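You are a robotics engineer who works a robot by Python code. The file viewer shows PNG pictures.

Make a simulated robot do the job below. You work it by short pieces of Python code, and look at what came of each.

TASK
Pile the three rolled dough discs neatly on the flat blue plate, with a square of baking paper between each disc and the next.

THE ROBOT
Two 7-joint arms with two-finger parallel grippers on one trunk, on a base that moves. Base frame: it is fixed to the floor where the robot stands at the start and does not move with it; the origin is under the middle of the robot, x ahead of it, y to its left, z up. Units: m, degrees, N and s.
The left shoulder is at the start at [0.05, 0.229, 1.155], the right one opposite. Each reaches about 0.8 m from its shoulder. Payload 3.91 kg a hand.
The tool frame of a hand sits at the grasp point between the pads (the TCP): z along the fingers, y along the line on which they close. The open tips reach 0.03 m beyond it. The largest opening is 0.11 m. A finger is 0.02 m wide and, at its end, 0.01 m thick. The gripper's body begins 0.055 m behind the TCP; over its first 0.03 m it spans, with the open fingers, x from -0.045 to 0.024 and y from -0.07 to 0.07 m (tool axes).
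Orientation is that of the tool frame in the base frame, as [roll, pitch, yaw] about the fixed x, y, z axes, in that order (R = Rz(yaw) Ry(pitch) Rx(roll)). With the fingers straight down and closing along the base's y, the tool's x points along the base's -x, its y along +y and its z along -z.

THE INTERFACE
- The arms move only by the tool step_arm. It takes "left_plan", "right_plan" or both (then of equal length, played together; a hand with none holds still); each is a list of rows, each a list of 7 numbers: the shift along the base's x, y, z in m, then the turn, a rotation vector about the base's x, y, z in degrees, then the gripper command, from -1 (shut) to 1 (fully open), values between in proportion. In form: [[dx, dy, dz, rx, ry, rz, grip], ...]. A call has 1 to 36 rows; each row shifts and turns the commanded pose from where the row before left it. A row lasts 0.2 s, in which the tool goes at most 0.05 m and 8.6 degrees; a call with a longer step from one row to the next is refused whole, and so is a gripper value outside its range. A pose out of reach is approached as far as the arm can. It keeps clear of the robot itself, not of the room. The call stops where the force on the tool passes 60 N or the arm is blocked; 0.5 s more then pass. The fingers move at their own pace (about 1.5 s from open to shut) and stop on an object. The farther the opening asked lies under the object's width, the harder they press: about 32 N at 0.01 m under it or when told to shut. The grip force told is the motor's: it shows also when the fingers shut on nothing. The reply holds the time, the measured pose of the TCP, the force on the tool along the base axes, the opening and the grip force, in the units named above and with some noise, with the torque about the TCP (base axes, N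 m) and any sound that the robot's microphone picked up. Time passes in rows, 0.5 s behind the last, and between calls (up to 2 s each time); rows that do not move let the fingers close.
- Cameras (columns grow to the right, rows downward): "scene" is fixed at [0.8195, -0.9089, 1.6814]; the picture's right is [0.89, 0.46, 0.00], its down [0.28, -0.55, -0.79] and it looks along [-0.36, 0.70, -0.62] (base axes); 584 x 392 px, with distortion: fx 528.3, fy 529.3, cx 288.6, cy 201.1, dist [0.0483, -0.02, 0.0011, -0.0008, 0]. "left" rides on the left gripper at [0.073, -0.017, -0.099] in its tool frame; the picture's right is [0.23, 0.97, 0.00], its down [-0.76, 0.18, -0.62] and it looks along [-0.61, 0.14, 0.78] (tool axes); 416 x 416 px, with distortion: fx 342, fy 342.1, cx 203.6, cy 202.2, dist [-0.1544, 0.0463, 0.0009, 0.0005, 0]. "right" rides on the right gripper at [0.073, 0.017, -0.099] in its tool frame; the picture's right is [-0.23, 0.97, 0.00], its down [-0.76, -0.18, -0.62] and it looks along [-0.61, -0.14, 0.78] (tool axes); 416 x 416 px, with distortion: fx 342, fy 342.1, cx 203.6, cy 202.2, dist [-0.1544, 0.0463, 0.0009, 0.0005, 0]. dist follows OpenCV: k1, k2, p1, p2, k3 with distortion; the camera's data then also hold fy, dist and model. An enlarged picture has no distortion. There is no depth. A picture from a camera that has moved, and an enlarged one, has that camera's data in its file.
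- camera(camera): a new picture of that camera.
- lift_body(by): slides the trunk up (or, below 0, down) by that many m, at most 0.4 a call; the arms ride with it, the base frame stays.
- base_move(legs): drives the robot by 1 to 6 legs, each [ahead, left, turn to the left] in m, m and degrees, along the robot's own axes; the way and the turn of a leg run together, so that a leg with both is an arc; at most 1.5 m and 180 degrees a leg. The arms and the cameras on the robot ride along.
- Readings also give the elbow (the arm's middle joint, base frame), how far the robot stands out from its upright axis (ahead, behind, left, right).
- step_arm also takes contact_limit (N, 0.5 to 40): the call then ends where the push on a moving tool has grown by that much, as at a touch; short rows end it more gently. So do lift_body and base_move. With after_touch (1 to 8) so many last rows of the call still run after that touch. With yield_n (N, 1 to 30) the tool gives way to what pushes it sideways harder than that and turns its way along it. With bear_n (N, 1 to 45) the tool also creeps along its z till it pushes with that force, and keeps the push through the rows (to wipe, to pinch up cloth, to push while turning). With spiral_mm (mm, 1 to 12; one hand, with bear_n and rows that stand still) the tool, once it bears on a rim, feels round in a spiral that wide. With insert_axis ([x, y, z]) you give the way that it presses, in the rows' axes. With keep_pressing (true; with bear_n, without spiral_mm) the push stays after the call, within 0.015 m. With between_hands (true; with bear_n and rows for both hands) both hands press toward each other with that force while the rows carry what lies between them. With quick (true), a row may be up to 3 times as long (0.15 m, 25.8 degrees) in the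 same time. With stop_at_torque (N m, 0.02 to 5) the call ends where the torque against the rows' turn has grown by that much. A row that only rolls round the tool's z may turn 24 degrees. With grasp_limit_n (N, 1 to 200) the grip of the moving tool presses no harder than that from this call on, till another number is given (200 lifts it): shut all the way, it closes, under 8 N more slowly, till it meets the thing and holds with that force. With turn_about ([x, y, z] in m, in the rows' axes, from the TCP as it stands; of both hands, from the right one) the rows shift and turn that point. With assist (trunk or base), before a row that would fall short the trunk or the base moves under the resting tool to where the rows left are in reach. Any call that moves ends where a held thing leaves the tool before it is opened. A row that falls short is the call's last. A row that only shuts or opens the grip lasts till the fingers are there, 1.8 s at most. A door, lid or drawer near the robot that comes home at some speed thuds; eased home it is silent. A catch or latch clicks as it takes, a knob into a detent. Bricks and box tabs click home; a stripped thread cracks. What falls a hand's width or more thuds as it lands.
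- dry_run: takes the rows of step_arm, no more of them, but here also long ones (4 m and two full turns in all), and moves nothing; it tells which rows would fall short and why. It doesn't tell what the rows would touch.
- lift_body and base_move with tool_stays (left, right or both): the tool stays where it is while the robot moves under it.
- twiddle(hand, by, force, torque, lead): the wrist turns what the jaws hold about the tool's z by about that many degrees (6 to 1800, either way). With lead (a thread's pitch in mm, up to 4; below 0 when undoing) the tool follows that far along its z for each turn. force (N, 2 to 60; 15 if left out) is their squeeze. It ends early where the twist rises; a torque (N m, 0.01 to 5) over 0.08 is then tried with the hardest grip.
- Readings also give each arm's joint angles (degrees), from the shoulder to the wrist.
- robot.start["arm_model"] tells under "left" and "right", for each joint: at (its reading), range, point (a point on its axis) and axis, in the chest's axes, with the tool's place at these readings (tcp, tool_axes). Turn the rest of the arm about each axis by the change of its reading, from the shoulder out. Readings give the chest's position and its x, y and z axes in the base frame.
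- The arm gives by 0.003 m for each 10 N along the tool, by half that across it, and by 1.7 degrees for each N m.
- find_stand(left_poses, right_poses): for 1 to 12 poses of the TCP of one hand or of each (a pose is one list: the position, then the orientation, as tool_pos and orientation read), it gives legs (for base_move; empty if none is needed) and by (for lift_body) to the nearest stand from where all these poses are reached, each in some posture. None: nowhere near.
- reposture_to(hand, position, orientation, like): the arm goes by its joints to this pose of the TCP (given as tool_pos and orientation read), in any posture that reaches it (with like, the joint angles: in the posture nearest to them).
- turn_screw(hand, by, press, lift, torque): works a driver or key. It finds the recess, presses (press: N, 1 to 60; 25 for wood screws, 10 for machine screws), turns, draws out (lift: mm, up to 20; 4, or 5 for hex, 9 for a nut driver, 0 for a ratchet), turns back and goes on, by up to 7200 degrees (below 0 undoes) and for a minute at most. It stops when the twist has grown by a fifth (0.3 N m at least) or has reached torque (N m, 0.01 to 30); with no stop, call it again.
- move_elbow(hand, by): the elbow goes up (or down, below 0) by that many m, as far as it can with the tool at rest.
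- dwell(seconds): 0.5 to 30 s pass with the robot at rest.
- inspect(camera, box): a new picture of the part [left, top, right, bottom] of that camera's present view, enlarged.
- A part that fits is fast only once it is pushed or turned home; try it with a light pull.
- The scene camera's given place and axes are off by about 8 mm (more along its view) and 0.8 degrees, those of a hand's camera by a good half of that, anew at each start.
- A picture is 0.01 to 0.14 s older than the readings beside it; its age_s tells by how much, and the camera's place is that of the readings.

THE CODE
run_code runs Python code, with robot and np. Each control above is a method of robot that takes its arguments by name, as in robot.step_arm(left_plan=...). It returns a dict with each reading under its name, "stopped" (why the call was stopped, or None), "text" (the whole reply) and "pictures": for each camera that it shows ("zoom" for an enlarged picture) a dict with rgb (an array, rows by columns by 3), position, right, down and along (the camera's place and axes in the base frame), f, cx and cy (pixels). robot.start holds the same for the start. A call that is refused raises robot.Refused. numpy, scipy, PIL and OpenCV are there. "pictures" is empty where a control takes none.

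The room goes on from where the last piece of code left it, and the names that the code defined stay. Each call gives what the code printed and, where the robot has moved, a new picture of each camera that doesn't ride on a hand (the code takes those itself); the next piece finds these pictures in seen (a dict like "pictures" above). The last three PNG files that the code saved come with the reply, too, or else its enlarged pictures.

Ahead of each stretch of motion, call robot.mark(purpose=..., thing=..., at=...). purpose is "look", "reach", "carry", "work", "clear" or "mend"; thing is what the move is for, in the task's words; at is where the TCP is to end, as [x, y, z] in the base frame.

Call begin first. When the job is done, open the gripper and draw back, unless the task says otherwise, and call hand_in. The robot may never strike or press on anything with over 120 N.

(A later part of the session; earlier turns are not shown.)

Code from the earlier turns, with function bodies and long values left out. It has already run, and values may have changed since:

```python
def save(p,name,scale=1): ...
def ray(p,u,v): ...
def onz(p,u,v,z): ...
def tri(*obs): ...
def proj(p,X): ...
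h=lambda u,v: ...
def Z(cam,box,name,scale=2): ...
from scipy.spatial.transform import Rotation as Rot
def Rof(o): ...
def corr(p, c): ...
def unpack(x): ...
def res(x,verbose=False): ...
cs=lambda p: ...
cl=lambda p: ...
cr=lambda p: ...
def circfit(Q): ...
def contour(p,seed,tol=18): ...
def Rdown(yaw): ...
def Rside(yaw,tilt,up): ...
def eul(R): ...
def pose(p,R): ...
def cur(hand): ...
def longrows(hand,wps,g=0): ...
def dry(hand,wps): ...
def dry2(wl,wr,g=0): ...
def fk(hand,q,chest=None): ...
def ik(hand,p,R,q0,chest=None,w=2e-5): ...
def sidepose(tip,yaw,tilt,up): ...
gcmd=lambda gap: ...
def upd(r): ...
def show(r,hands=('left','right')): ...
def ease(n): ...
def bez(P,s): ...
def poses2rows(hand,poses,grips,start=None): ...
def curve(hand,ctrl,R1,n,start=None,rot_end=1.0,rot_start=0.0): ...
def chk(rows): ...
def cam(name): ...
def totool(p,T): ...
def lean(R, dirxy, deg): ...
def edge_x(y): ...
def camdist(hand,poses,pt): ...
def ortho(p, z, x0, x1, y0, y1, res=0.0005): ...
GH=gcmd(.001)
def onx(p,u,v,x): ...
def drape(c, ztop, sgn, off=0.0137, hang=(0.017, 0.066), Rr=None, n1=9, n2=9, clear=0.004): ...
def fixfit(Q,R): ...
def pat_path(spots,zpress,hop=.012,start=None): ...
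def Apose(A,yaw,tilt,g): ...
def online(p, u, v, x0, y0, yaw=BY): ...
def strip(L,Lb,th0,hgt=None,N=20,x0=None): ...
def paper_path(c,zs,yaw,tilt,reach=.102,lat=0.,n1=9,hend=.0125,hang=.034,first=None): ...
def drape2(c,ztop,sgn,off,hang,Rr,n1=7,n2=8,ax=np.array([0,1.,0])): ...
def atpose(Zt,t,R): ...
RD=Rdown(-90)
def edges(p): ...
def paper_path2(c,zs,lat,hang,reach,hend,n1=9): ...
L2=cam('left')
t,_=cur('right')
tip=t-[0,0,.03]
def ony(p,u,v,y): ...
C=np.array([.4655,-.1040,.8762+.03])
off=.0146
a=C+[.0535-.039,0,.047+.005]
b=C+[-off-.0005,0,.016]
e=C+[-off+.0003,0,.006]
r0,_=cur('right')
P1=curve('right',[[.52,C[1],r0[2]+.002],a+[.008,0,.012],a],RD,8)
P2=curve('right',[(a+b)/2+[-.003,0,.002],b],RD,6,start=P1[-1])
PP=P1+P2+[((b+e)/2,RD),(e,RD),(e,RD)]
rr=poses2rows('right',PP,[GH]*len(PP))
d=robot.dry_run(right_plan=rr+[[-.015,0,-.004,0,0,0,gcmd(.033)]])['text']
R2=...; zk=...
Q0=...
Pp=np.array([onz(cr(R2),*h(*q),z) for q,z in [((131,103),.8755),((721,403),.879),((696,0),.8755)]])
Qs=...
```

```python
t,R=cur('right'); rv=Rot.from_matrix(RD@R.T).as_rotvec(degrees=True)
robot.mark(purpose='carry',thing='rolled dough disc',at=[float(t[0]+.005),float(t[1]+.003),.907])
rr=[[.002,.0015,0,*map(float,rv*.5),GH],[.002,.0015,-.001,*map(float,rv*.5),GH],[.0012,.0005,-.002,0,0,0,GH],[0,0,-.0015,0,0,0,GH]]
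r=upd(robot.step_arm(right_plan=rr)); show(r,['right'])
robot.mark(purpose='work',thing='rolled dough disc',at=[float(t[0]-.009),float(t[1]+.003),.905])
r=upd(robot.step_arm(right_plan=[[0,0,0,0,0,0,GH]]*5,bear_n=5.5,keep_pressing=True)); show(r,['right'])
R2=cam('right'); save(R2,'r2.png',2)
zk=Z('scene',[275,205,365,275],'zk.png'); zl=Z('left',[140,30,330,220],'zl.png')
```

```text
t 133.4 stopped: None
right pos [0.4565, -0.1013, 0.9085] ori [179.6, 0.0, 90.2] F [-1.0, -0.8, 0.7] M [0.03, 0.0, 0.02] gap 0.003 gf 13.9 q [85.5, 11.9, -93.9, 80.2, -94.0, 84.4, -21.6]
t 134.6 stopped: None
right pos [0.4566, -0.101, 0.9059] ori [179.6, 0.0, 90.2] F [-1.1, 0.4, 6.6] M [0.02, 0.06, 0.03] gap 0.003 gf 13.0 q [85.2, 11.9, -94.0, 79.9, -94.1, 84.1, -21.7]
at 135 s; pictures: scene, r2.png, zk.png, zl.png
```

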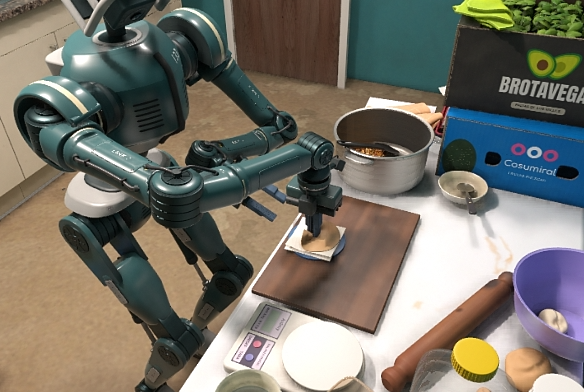

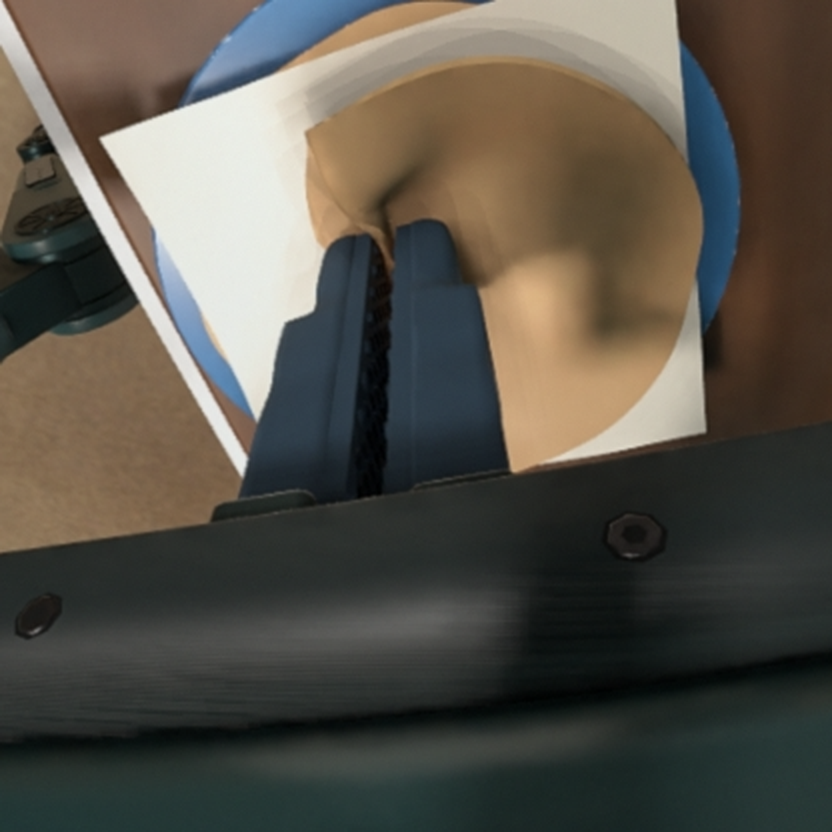

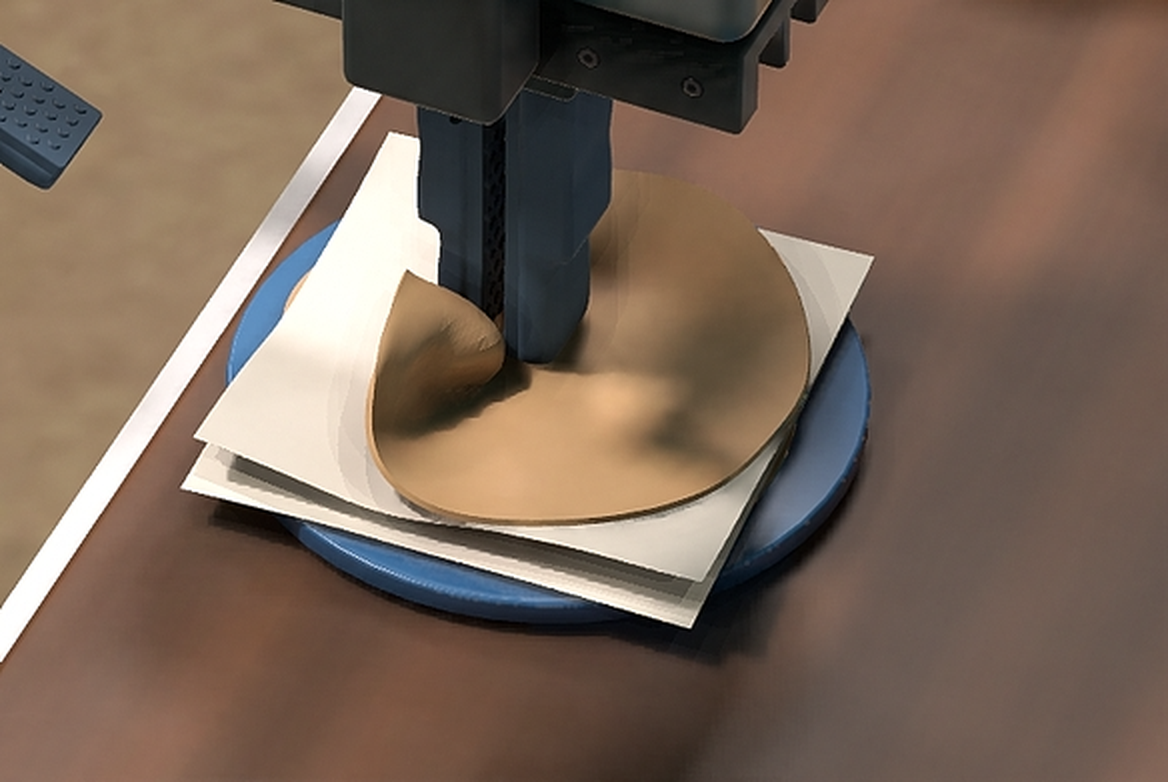

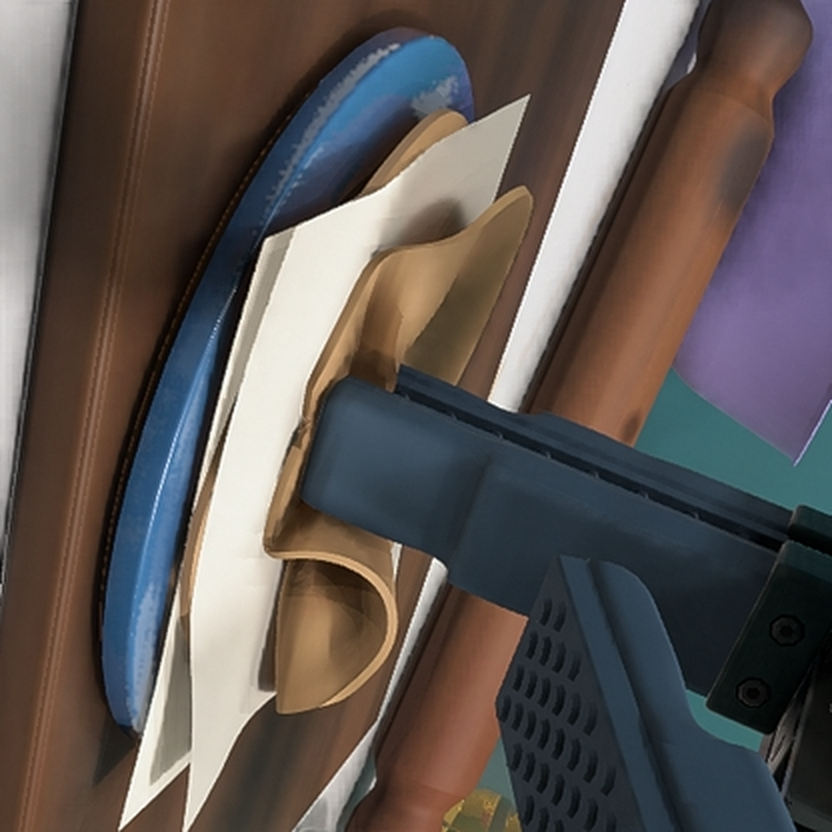

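```python
rr=[[-.0023,0,0,0,0,0,gcmd(g)] for g in (.0075,.012,.0165,.021,.0255)]
r=upd(robot.step_arm(right_plan=rr,bear_n=5.5,keep_pressing=True)); show(r,['right'])
R2=cam('right'); save(R2,'r2.png',2)
zk=Z('scene',[275,205,365,275],'zk.png'); zl=Z('left',[140,30,330,220],'zl.png')
```

```text
t 135.9 stopped: None
right pos [0.4464, -0.1012, 0.9056] ori [179.4, -0.1, 90.1] F [2.4, -0.5, 4.4] M [0.04, 0.03, 0.0] gap 0.0255 gf 0.1 q [85.2, 12.9, -94.1, 83.0, -94.5, 84.0, -19.4]
at 136 s; pictures: scene, r2.png, zk.png, zl.png
```

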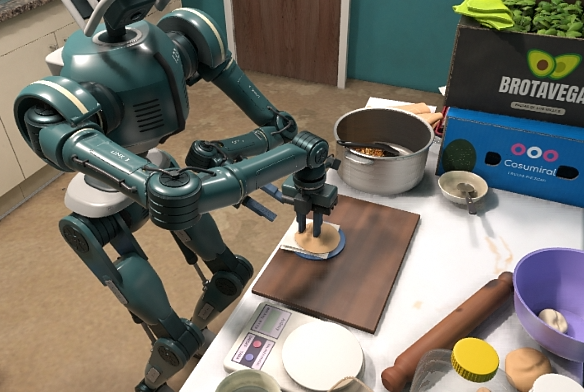

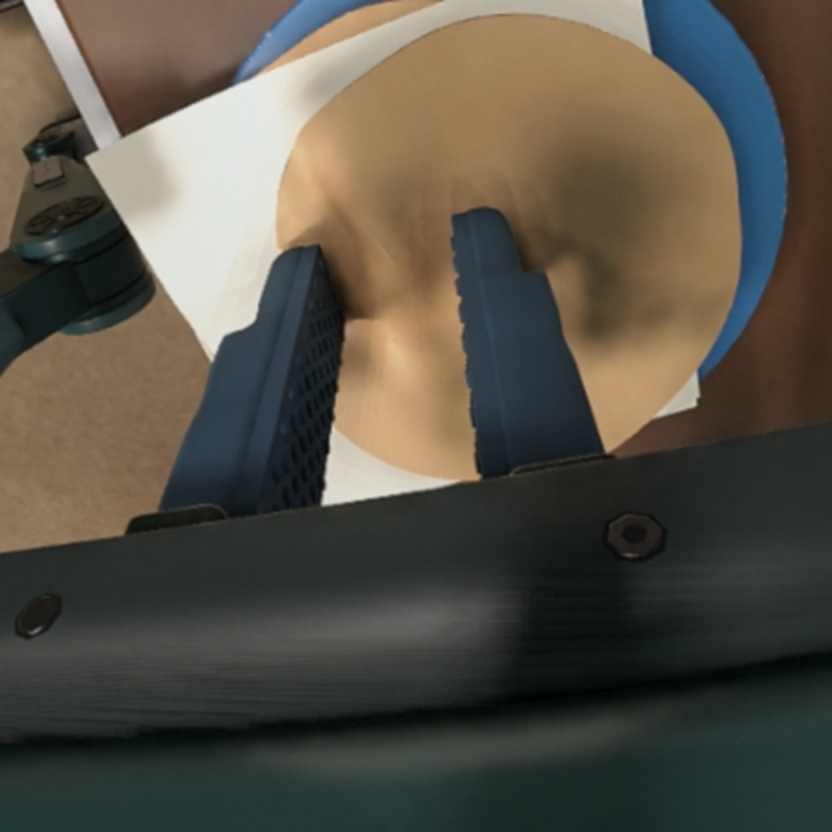

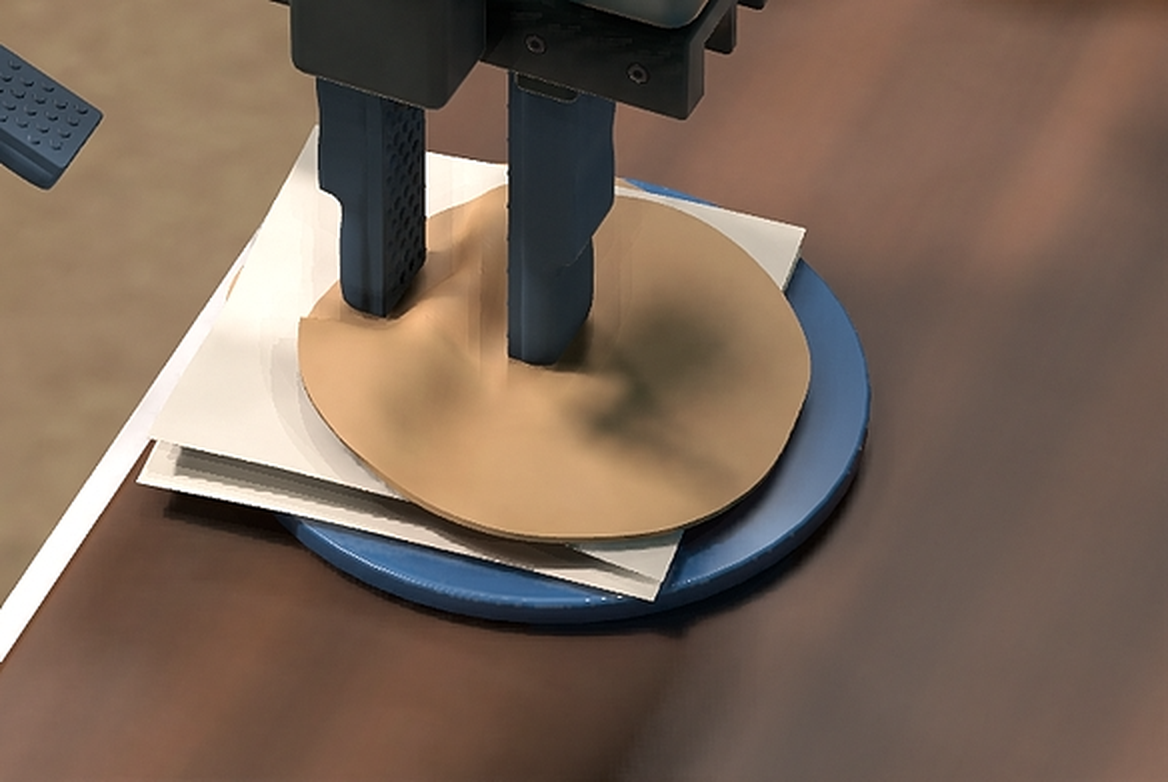

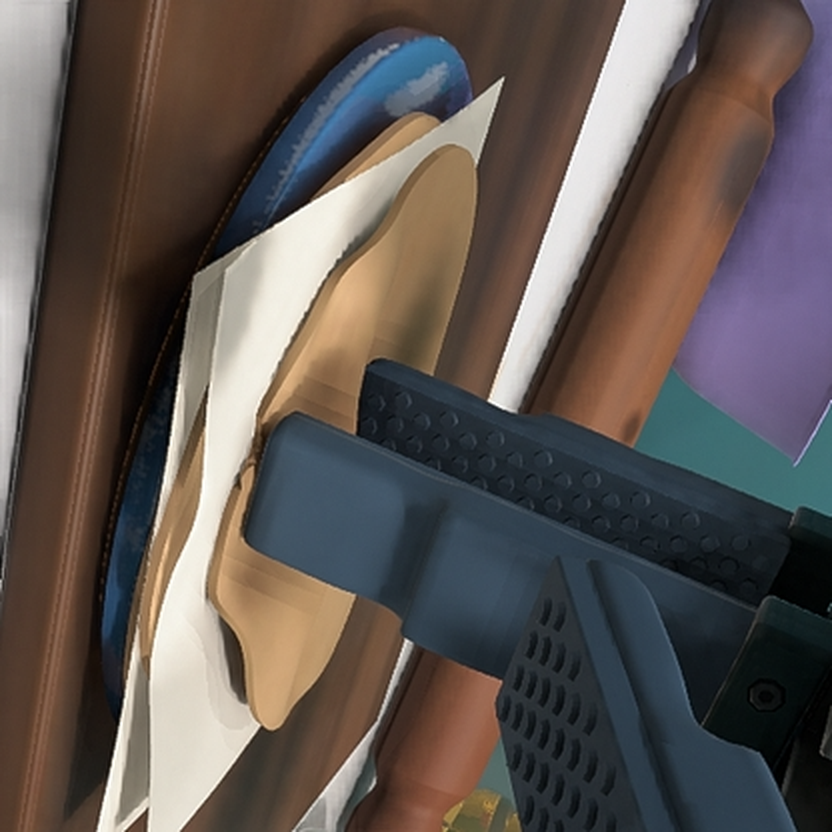

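```python
zm=Z('scene',[312,228,352,260],'zm.png'); zn=Z('left',[150,110,230,230],'zn.png'); zo=Z('left',[180,35,270,125],'zo.png')
Pq=np.array([onz(cs(zk),*h(*q),z) for q,z in [((136,483),.8725),((655,601),.8725),((150,438),.879),((660,583),.8765),((806,229),.876),((316,127),.877)]]); print(Pq)
Q0=np.array([onz(cr(R2),*h(*q),.879) for q in [(420,38),(510,14),(600,28),(680,80),(730,150),(742,250),(725,335),(680,395),(615,450),(470,479),(380,460),(335,430),(278,240),(285,165),(320,110)]]); print(Q0[:,:2]); print('disc',circfit(Q0)[:2])
```

```text
[[ 0.4078 -0.17    0.8725]
 [ 0.5112 -0.156   0.8725]
 [ 0.4077 -0.1636  0.879 ]
 [ 0.5116 -0.1549  0.8765]
 [ 0.4975 -0.048   0.876 ]
 [ 0.3945 -0.0632  0.877 ]]
[[ 0.4615 -0.0557]
 [ 0.4769 -0.0551]
 [ 0.4917 -0.0603]
 [ 0.5051 -0.0717]
 [ 0.5146 -0.0865]
 [ 0.5179 -0.1085]
 [ 0.5153 -0.1293]
 [ 0.5052 -0.1445]
 [ 0.4891 -0.1588]
 [ 0.4517 -0.1602]
 [ 0.4309 -0.1483]
 [ 0.4228 -0.1362]
 [ 0.426  -0.0859]
 [ 0.4323 -0.0717]
 [ 0.4415 -0.0635]]
disc (array([ 0.4679, -0.1091]), np.float64(0.05247533418010287))
at 136 s; pictures: zm.png, zn.png, zo.png
```

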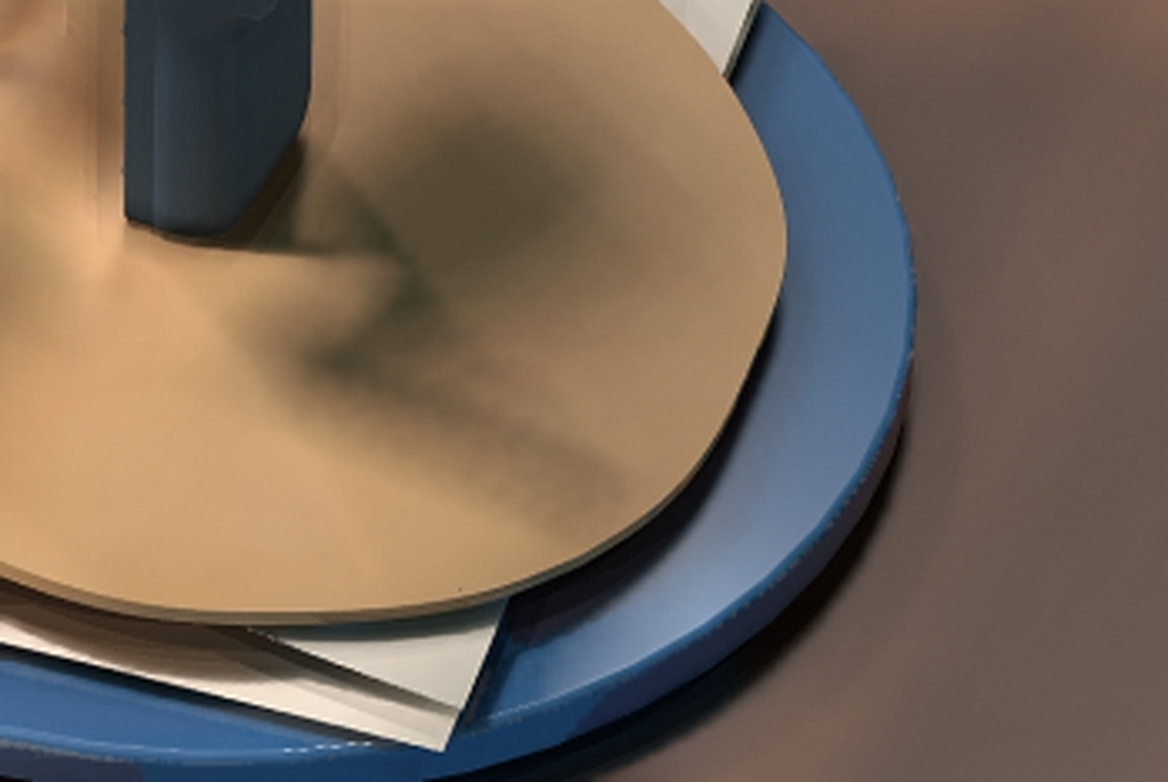

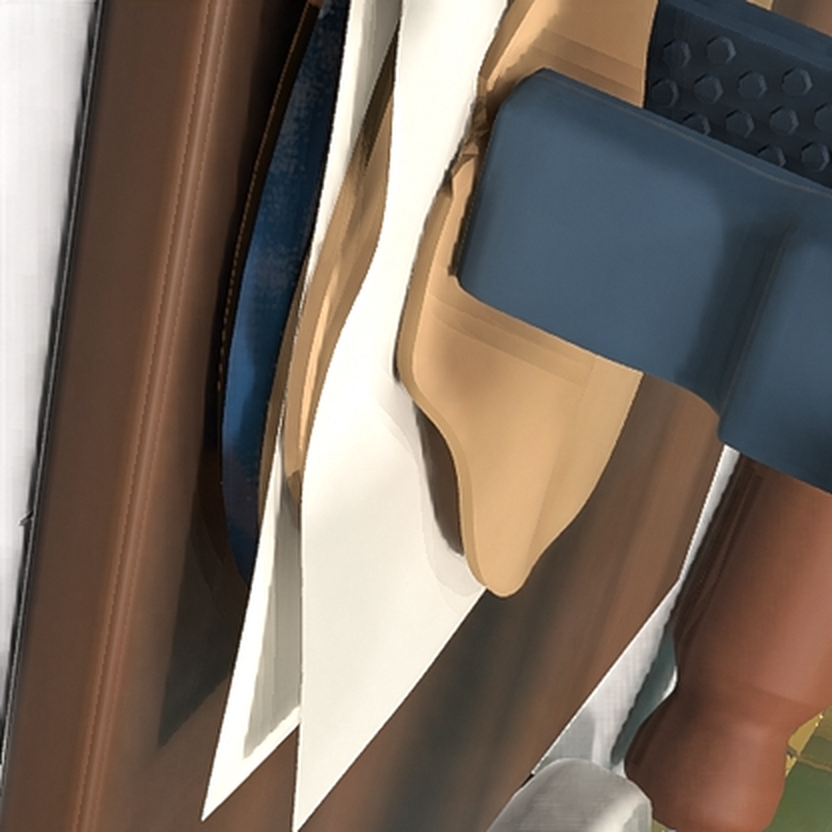

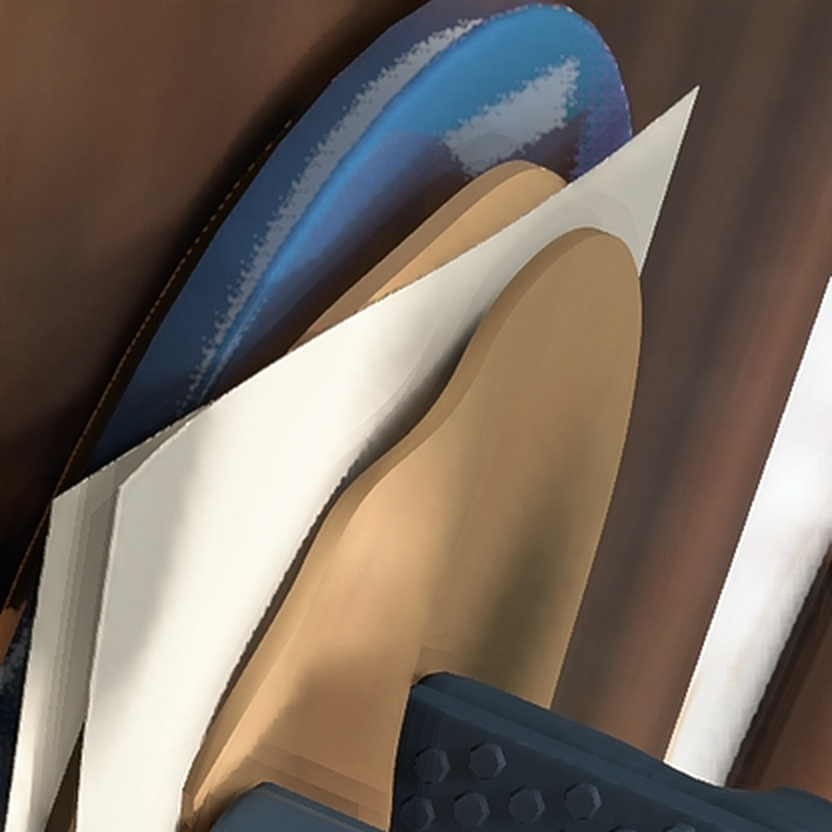

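```python
t,R=cur('right'); rv=Rot.from_matrix(RD@R.T).as_rotvec(degrees=True); print(rv)
robot.mark(purpose='mend',thing='rolled dough discs',at=[float(t[0]+.013),float(t[1]),float(t[2])])
rr=[[.002,0,0,*map(float,rv),gcmd(.0255)],[.002,0,0,0,0,0,gcmd(.029)],[.002,0,0,0,0,0,gcmd(.0328)],[0,0,0,0,0,0,gcmd(.0328)]]
r=upd(robot.step_arm(right_plan=rr,bear_n=5.5,keep_pressing=True)); show(r,['right'])
R2=cam('right'); save(R2,'r2.png',2)
zk=Z('scene',[275,205,365,275],'zk.png'); zl=Z('left',[140,30,330,220],'zl.png')
```

```text
[-0.1005  0.5999 -0.0995]
t 137.0 stopped: None
right pos [0.4512, -0.1029, 0.9049] ori [-179.8, -0.1, 90.0] F [0.6, 0.1, 5.0] M [0.05, 0.05, 0.0] gap 0.0322 gf 0.0 q [85.1, 12.2, -93.9, 80.9, -93.8, 84.4, -21.0]
at 137 s; pictures: scene, r2.png, zk.png, zl.png
```

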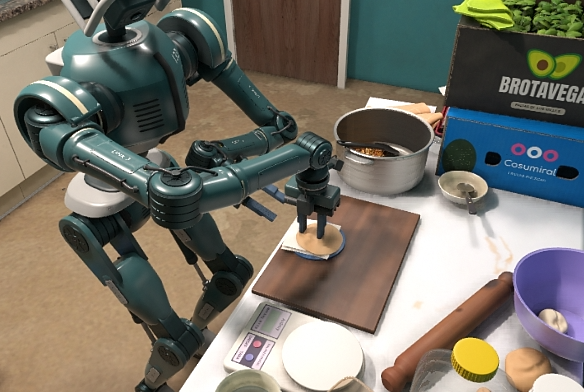

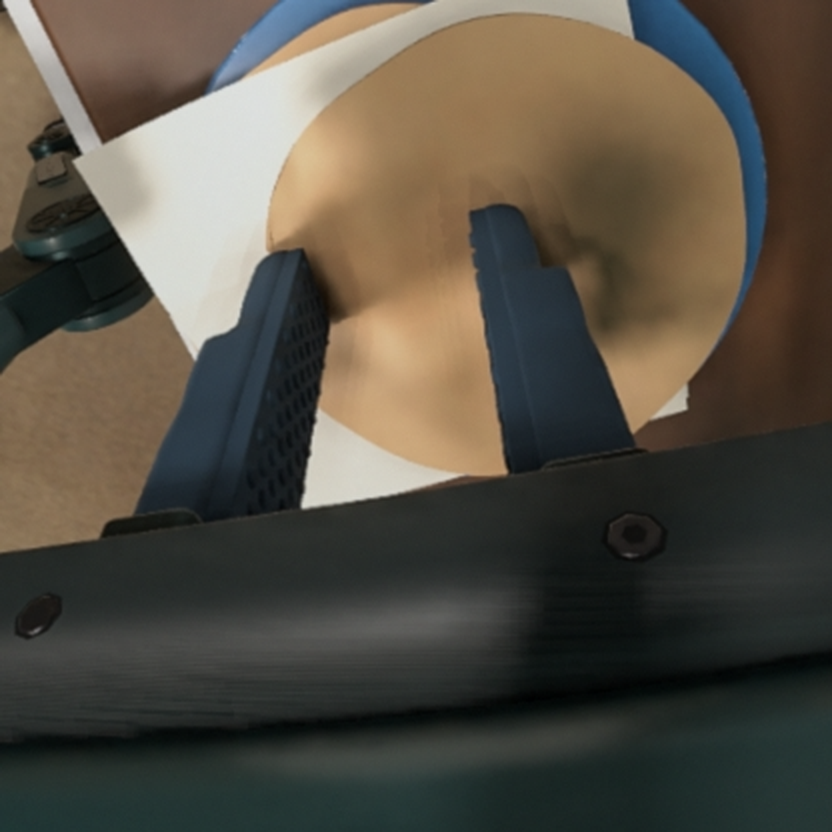

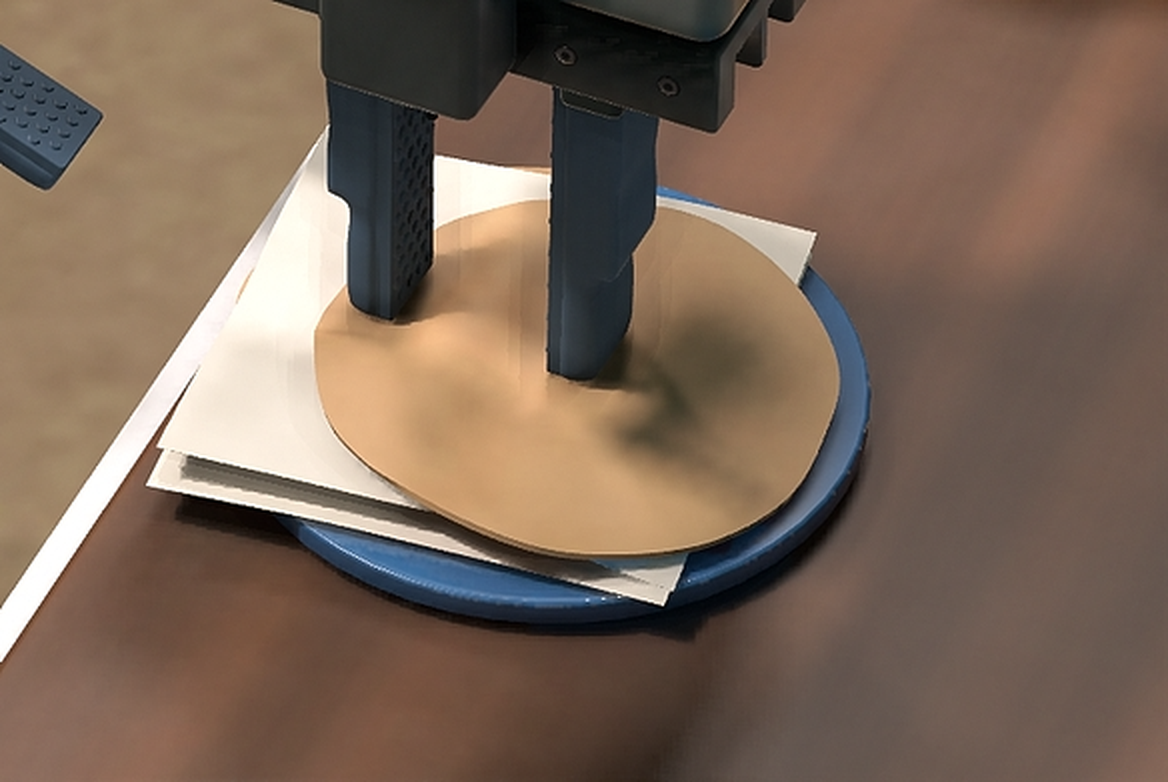

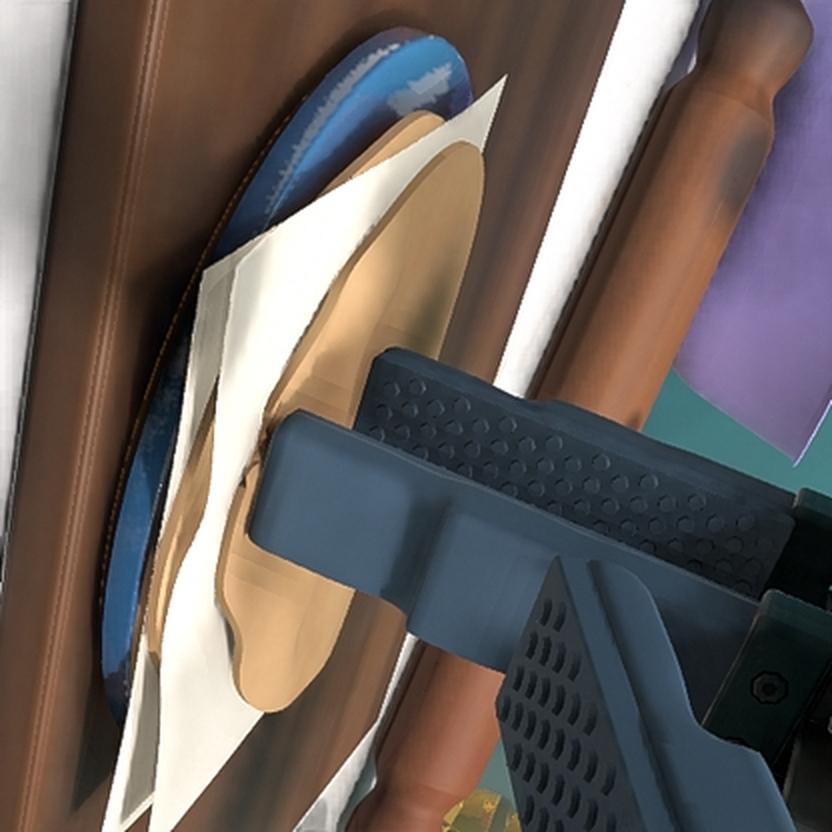

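```python
g32=gcmd(.0328)
rr=[[.003,.001,0,0,0,0,g32],[.003,.001,0,0,0,0,g32],[0,0,0,0,0,0,g32]]
r=upd(robot.step_arm(right_plan=rr,bear_n=5.5,keep_pressing=True)); show(r,['right'])
R2=cam('right'); save(R2,'r2.png',2)
zk=Z('scene',[275,205,365,275],'zk.png')
```

```text
t 138.0 stopped: None
right pos [0.4558, -0.0998, 0.9059] ori [-179.7, 0.0, 90.1] F [-1.3, -1.8, 7.1] M [-0.02, 0.13, 0.02] gap 0.0327 gf 0.2 q [85.0, 11.4, -93.8, 79.0, -93.6, 84.5, -22.1]
at 138 s; pictures: scene, r2.png, zk.png
```

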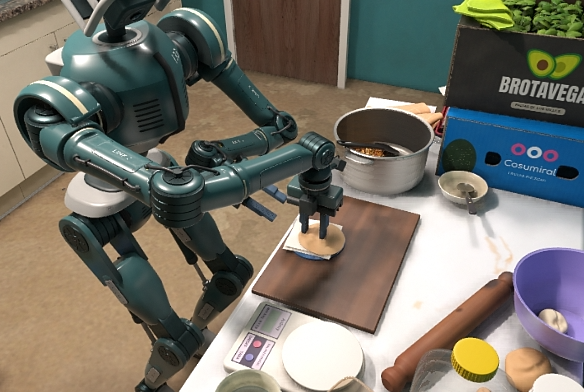

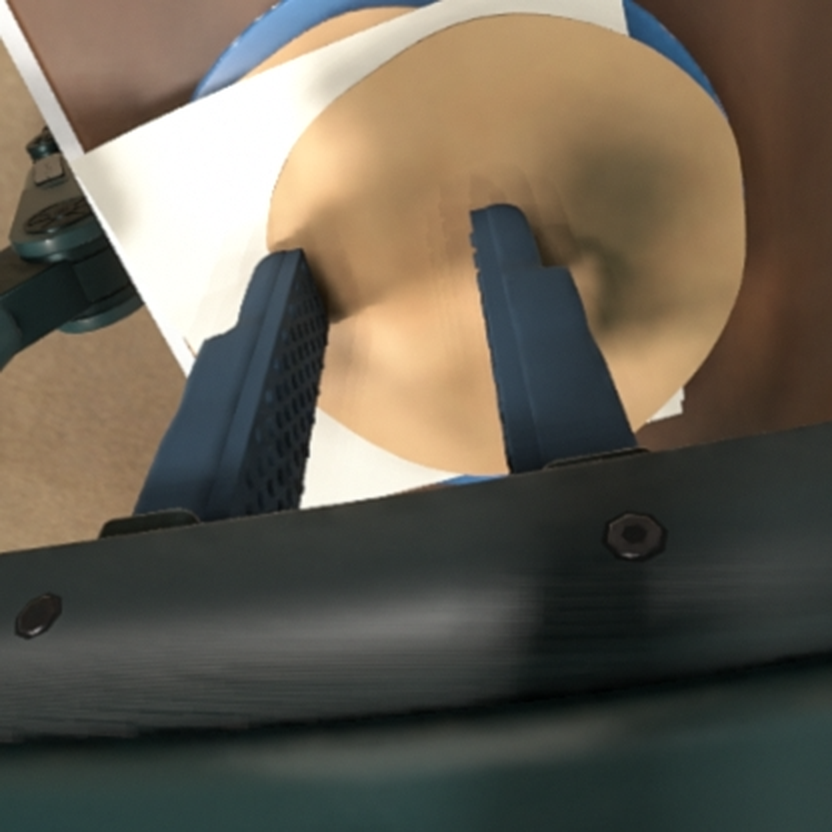

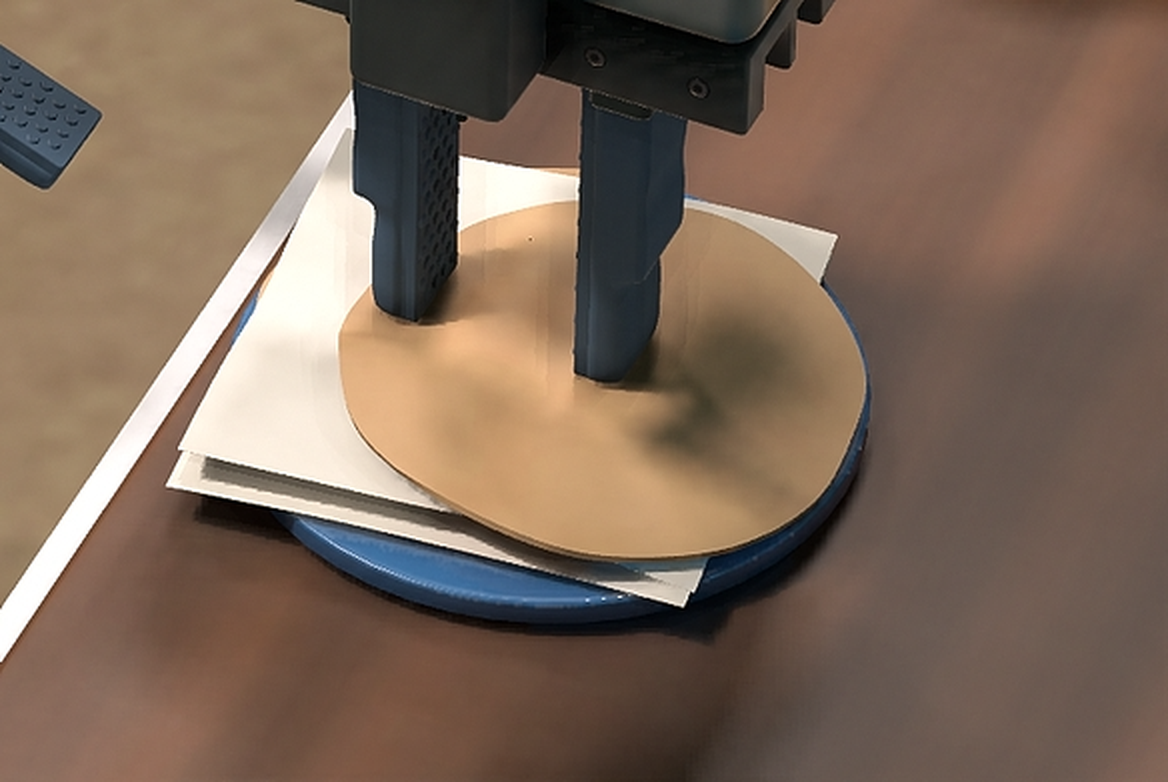

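```python
t,_=cur('right')
robot.mark(purpose='mend',thing='rolled dough disc',at=[float(t[0]-.02),float(t[1]),float(t[2])])
rr=[[-.001,0,.0008,0,0,0,g32]]+[[0,0,0,0,0,0,g32]]*4+[[-.002,0,0,0,0,0,g32]]*4
r=upd(robot.step_arm(right_plan=rr,bear_n=1.2,keep_pressing=True)); show(r,['right'])
R2=cam('right'); save(R2,'r2.png',2)
zk=Z('scene',[275,205,365,275],'zk.png')
```

```text
t 140.1 stopped: None
right pos [0.448, -0.0993, 0.9065] ori [-179.9, 0.0, 90.1] F [0.1, 0.9, 1.6] M [0.03, 0.02, 0.02] gap 0.0325 gf 0.0 q [85.1, 12.1, -93.9, 81.5, -93.8, 84.5, -20.3]
at 140 s; pictures: scene, r2.png, zk.png
```

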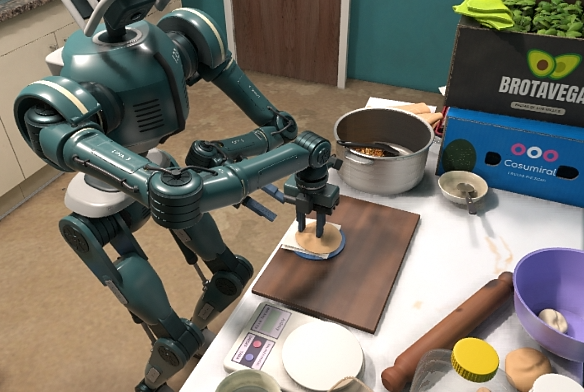

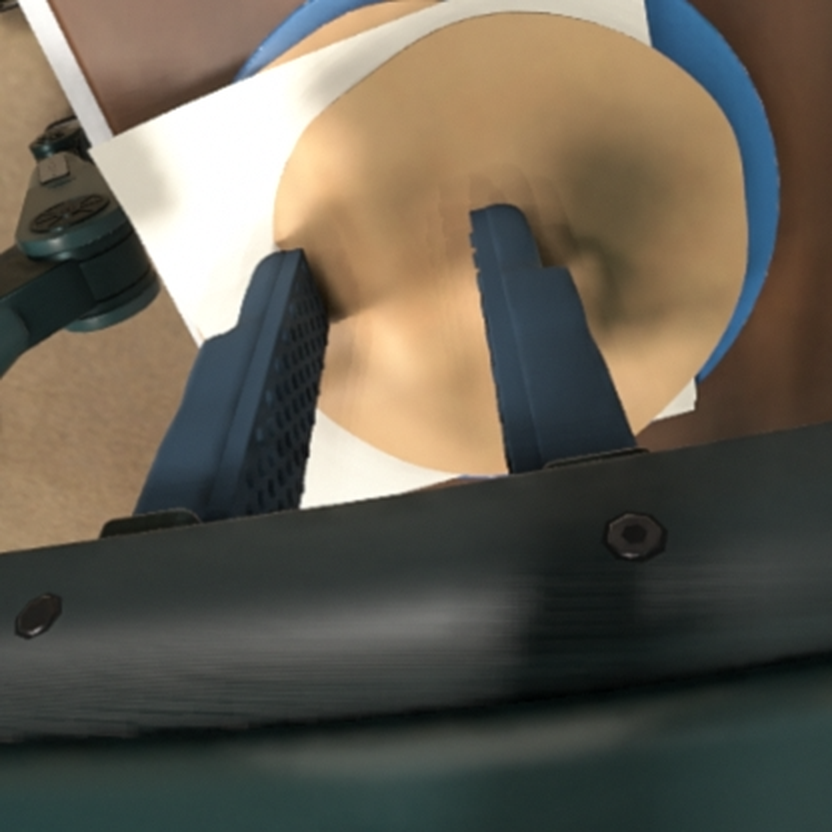

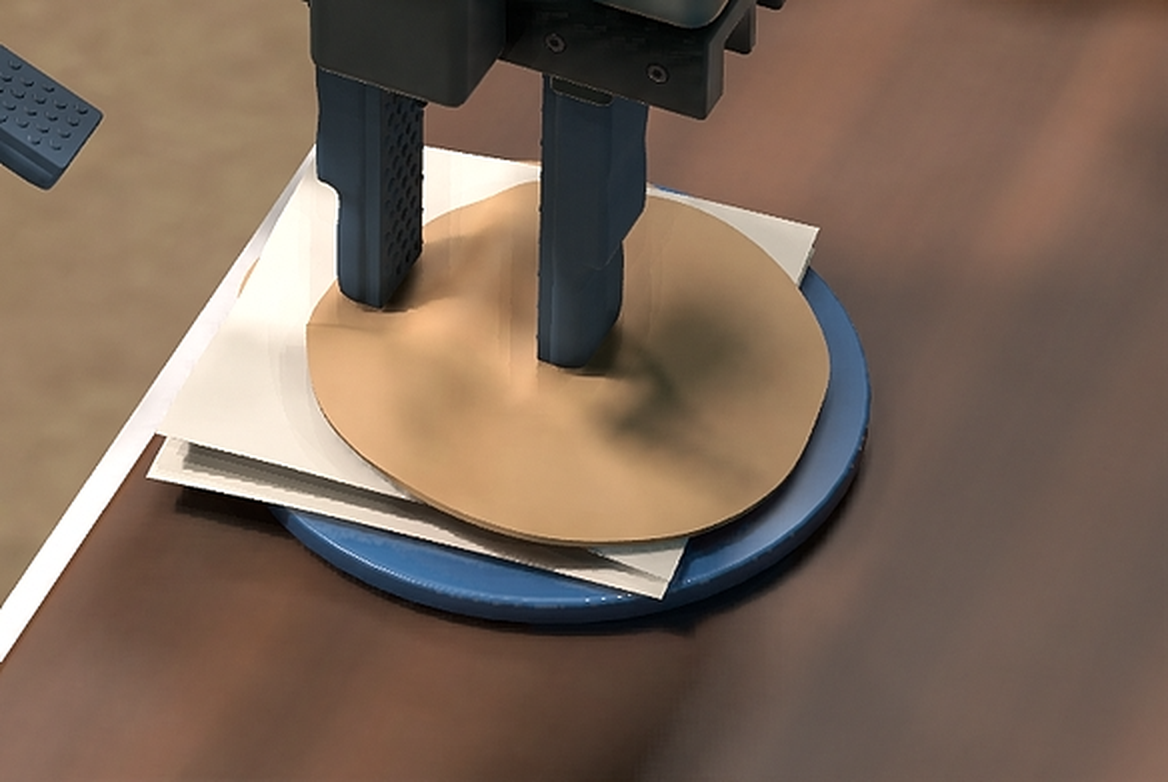

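```python
t,_=cur('right')
robot.mark(purpose='mend',thing='rolled dough discs',at=[float(t[0]+.015),float(t[1]),.905])
rr=[[0,0,-.001,0,0,0,g32]]+[[0,0,0,0,0,0,g32]]*2+[[.003,0,0,0,0,0,g32]]*5+[[0,0,0,0,0,0,g32]]
r=upd(robot.step_arm(right_plan=rr,bear_n=6,keep_pressing=True)); show(r,['right'])
R2=cam('right'); save(R2,'r2.png',2)
zk=Z('scene',[275,205,365,275],'zk.png'); zl=Z('left',[140,30,330,220],'zl.png')
```

```text
t 142.2 stopped: None
right pos [0.4617, -0.0985, 0.9065] ori [-179.7, -0.1, 90.1] F [-0.6, 0.2, 4.5] M [0.04, 0.07, -0.01] gap 0.0326 gf 0.1 q [85.0, 10.8, -93.7, 77.2, -93.3, 84.6, -23.3]
at 142 s; pictures: scene, r2.png, zk.png, zl.png
```

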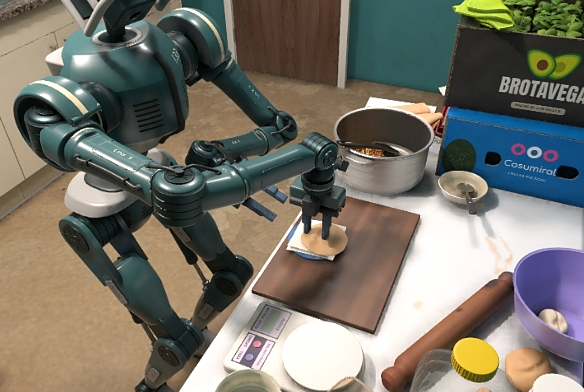

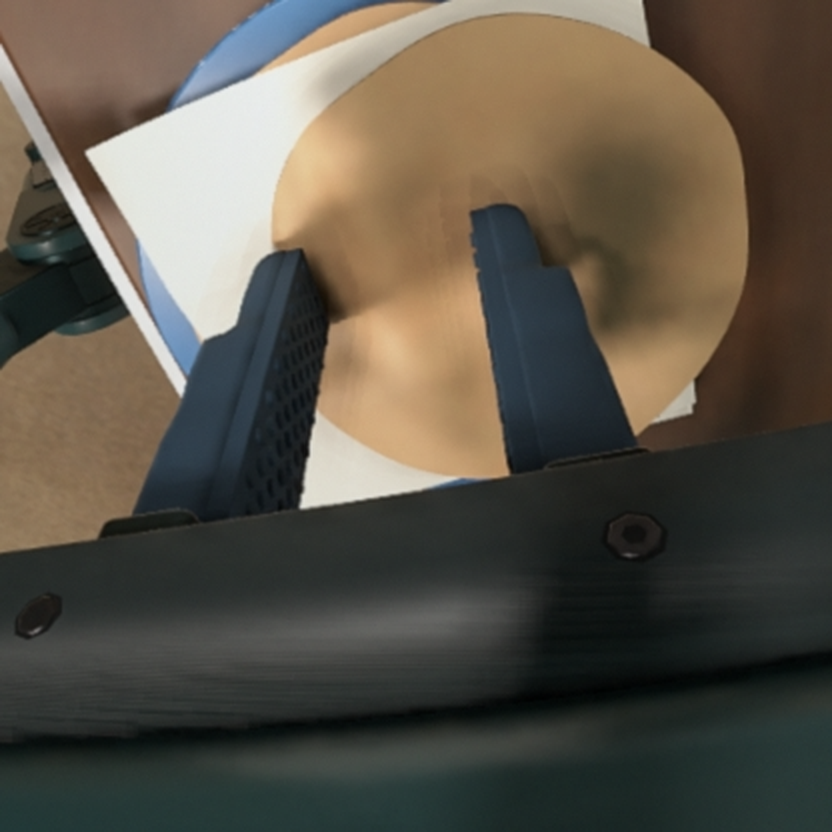

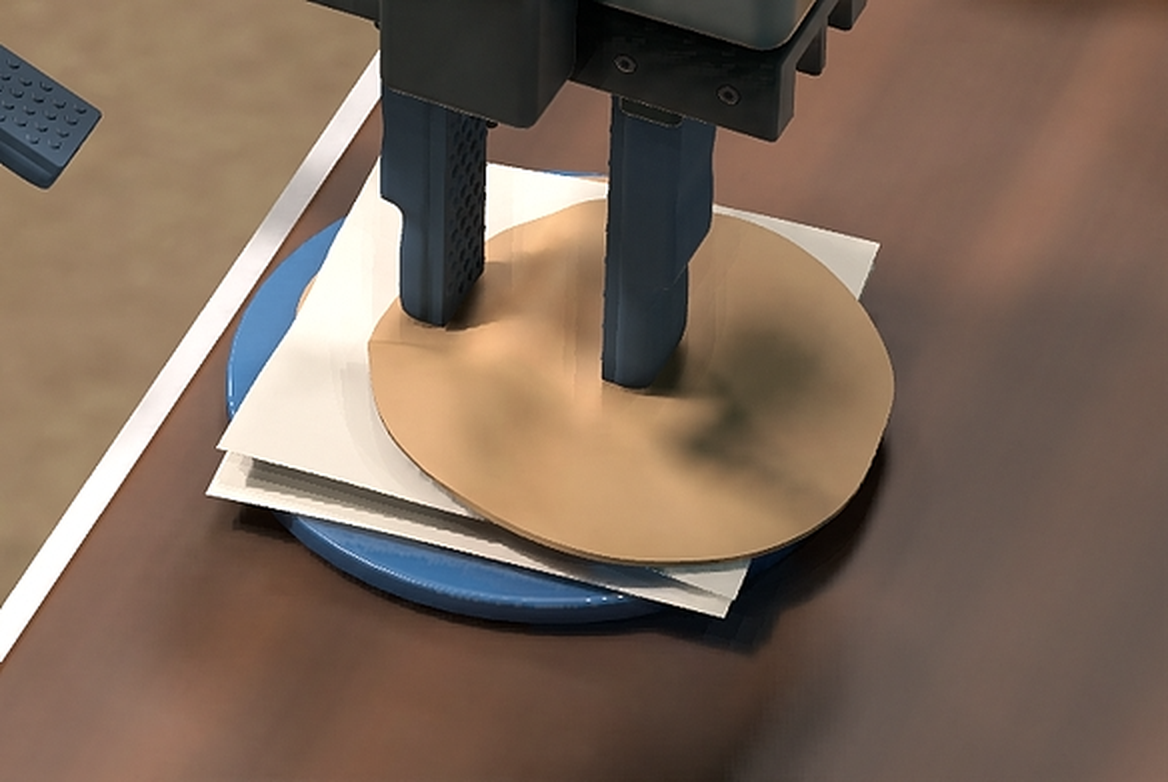

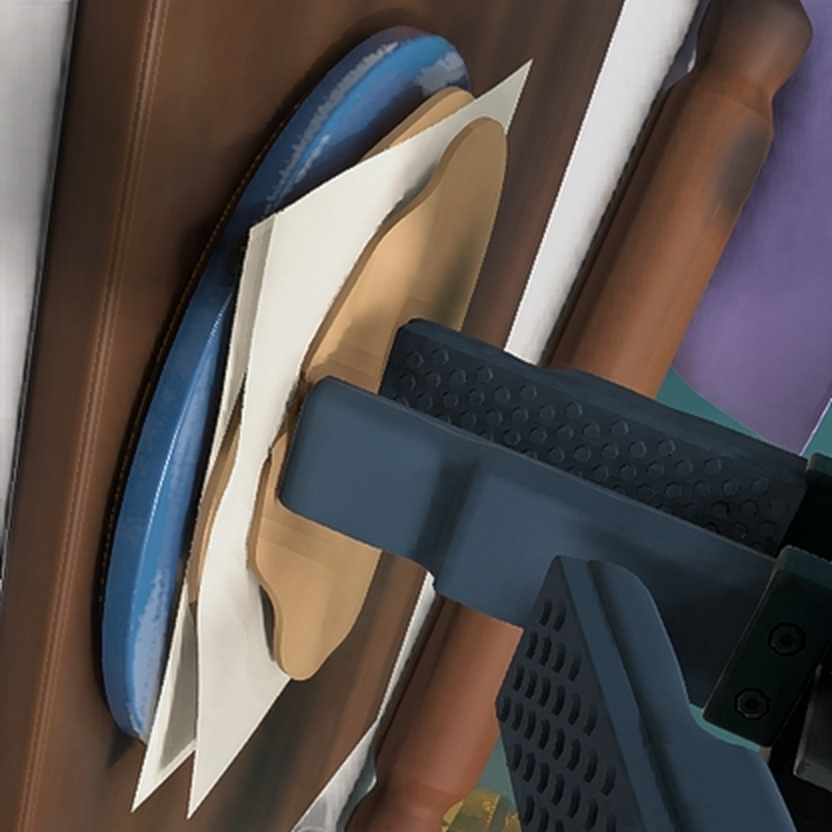

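```python
import inspect as _i
ps=cam('scene'); save(ps,'s.png',2)
zs=Z('scene',[275,205,365,275],'zs.png')
zl=Z('left',[140,30,330,220],'zl.png')
```

```text
at 142 s; pictures: s.png, zs.png, zl.png
```

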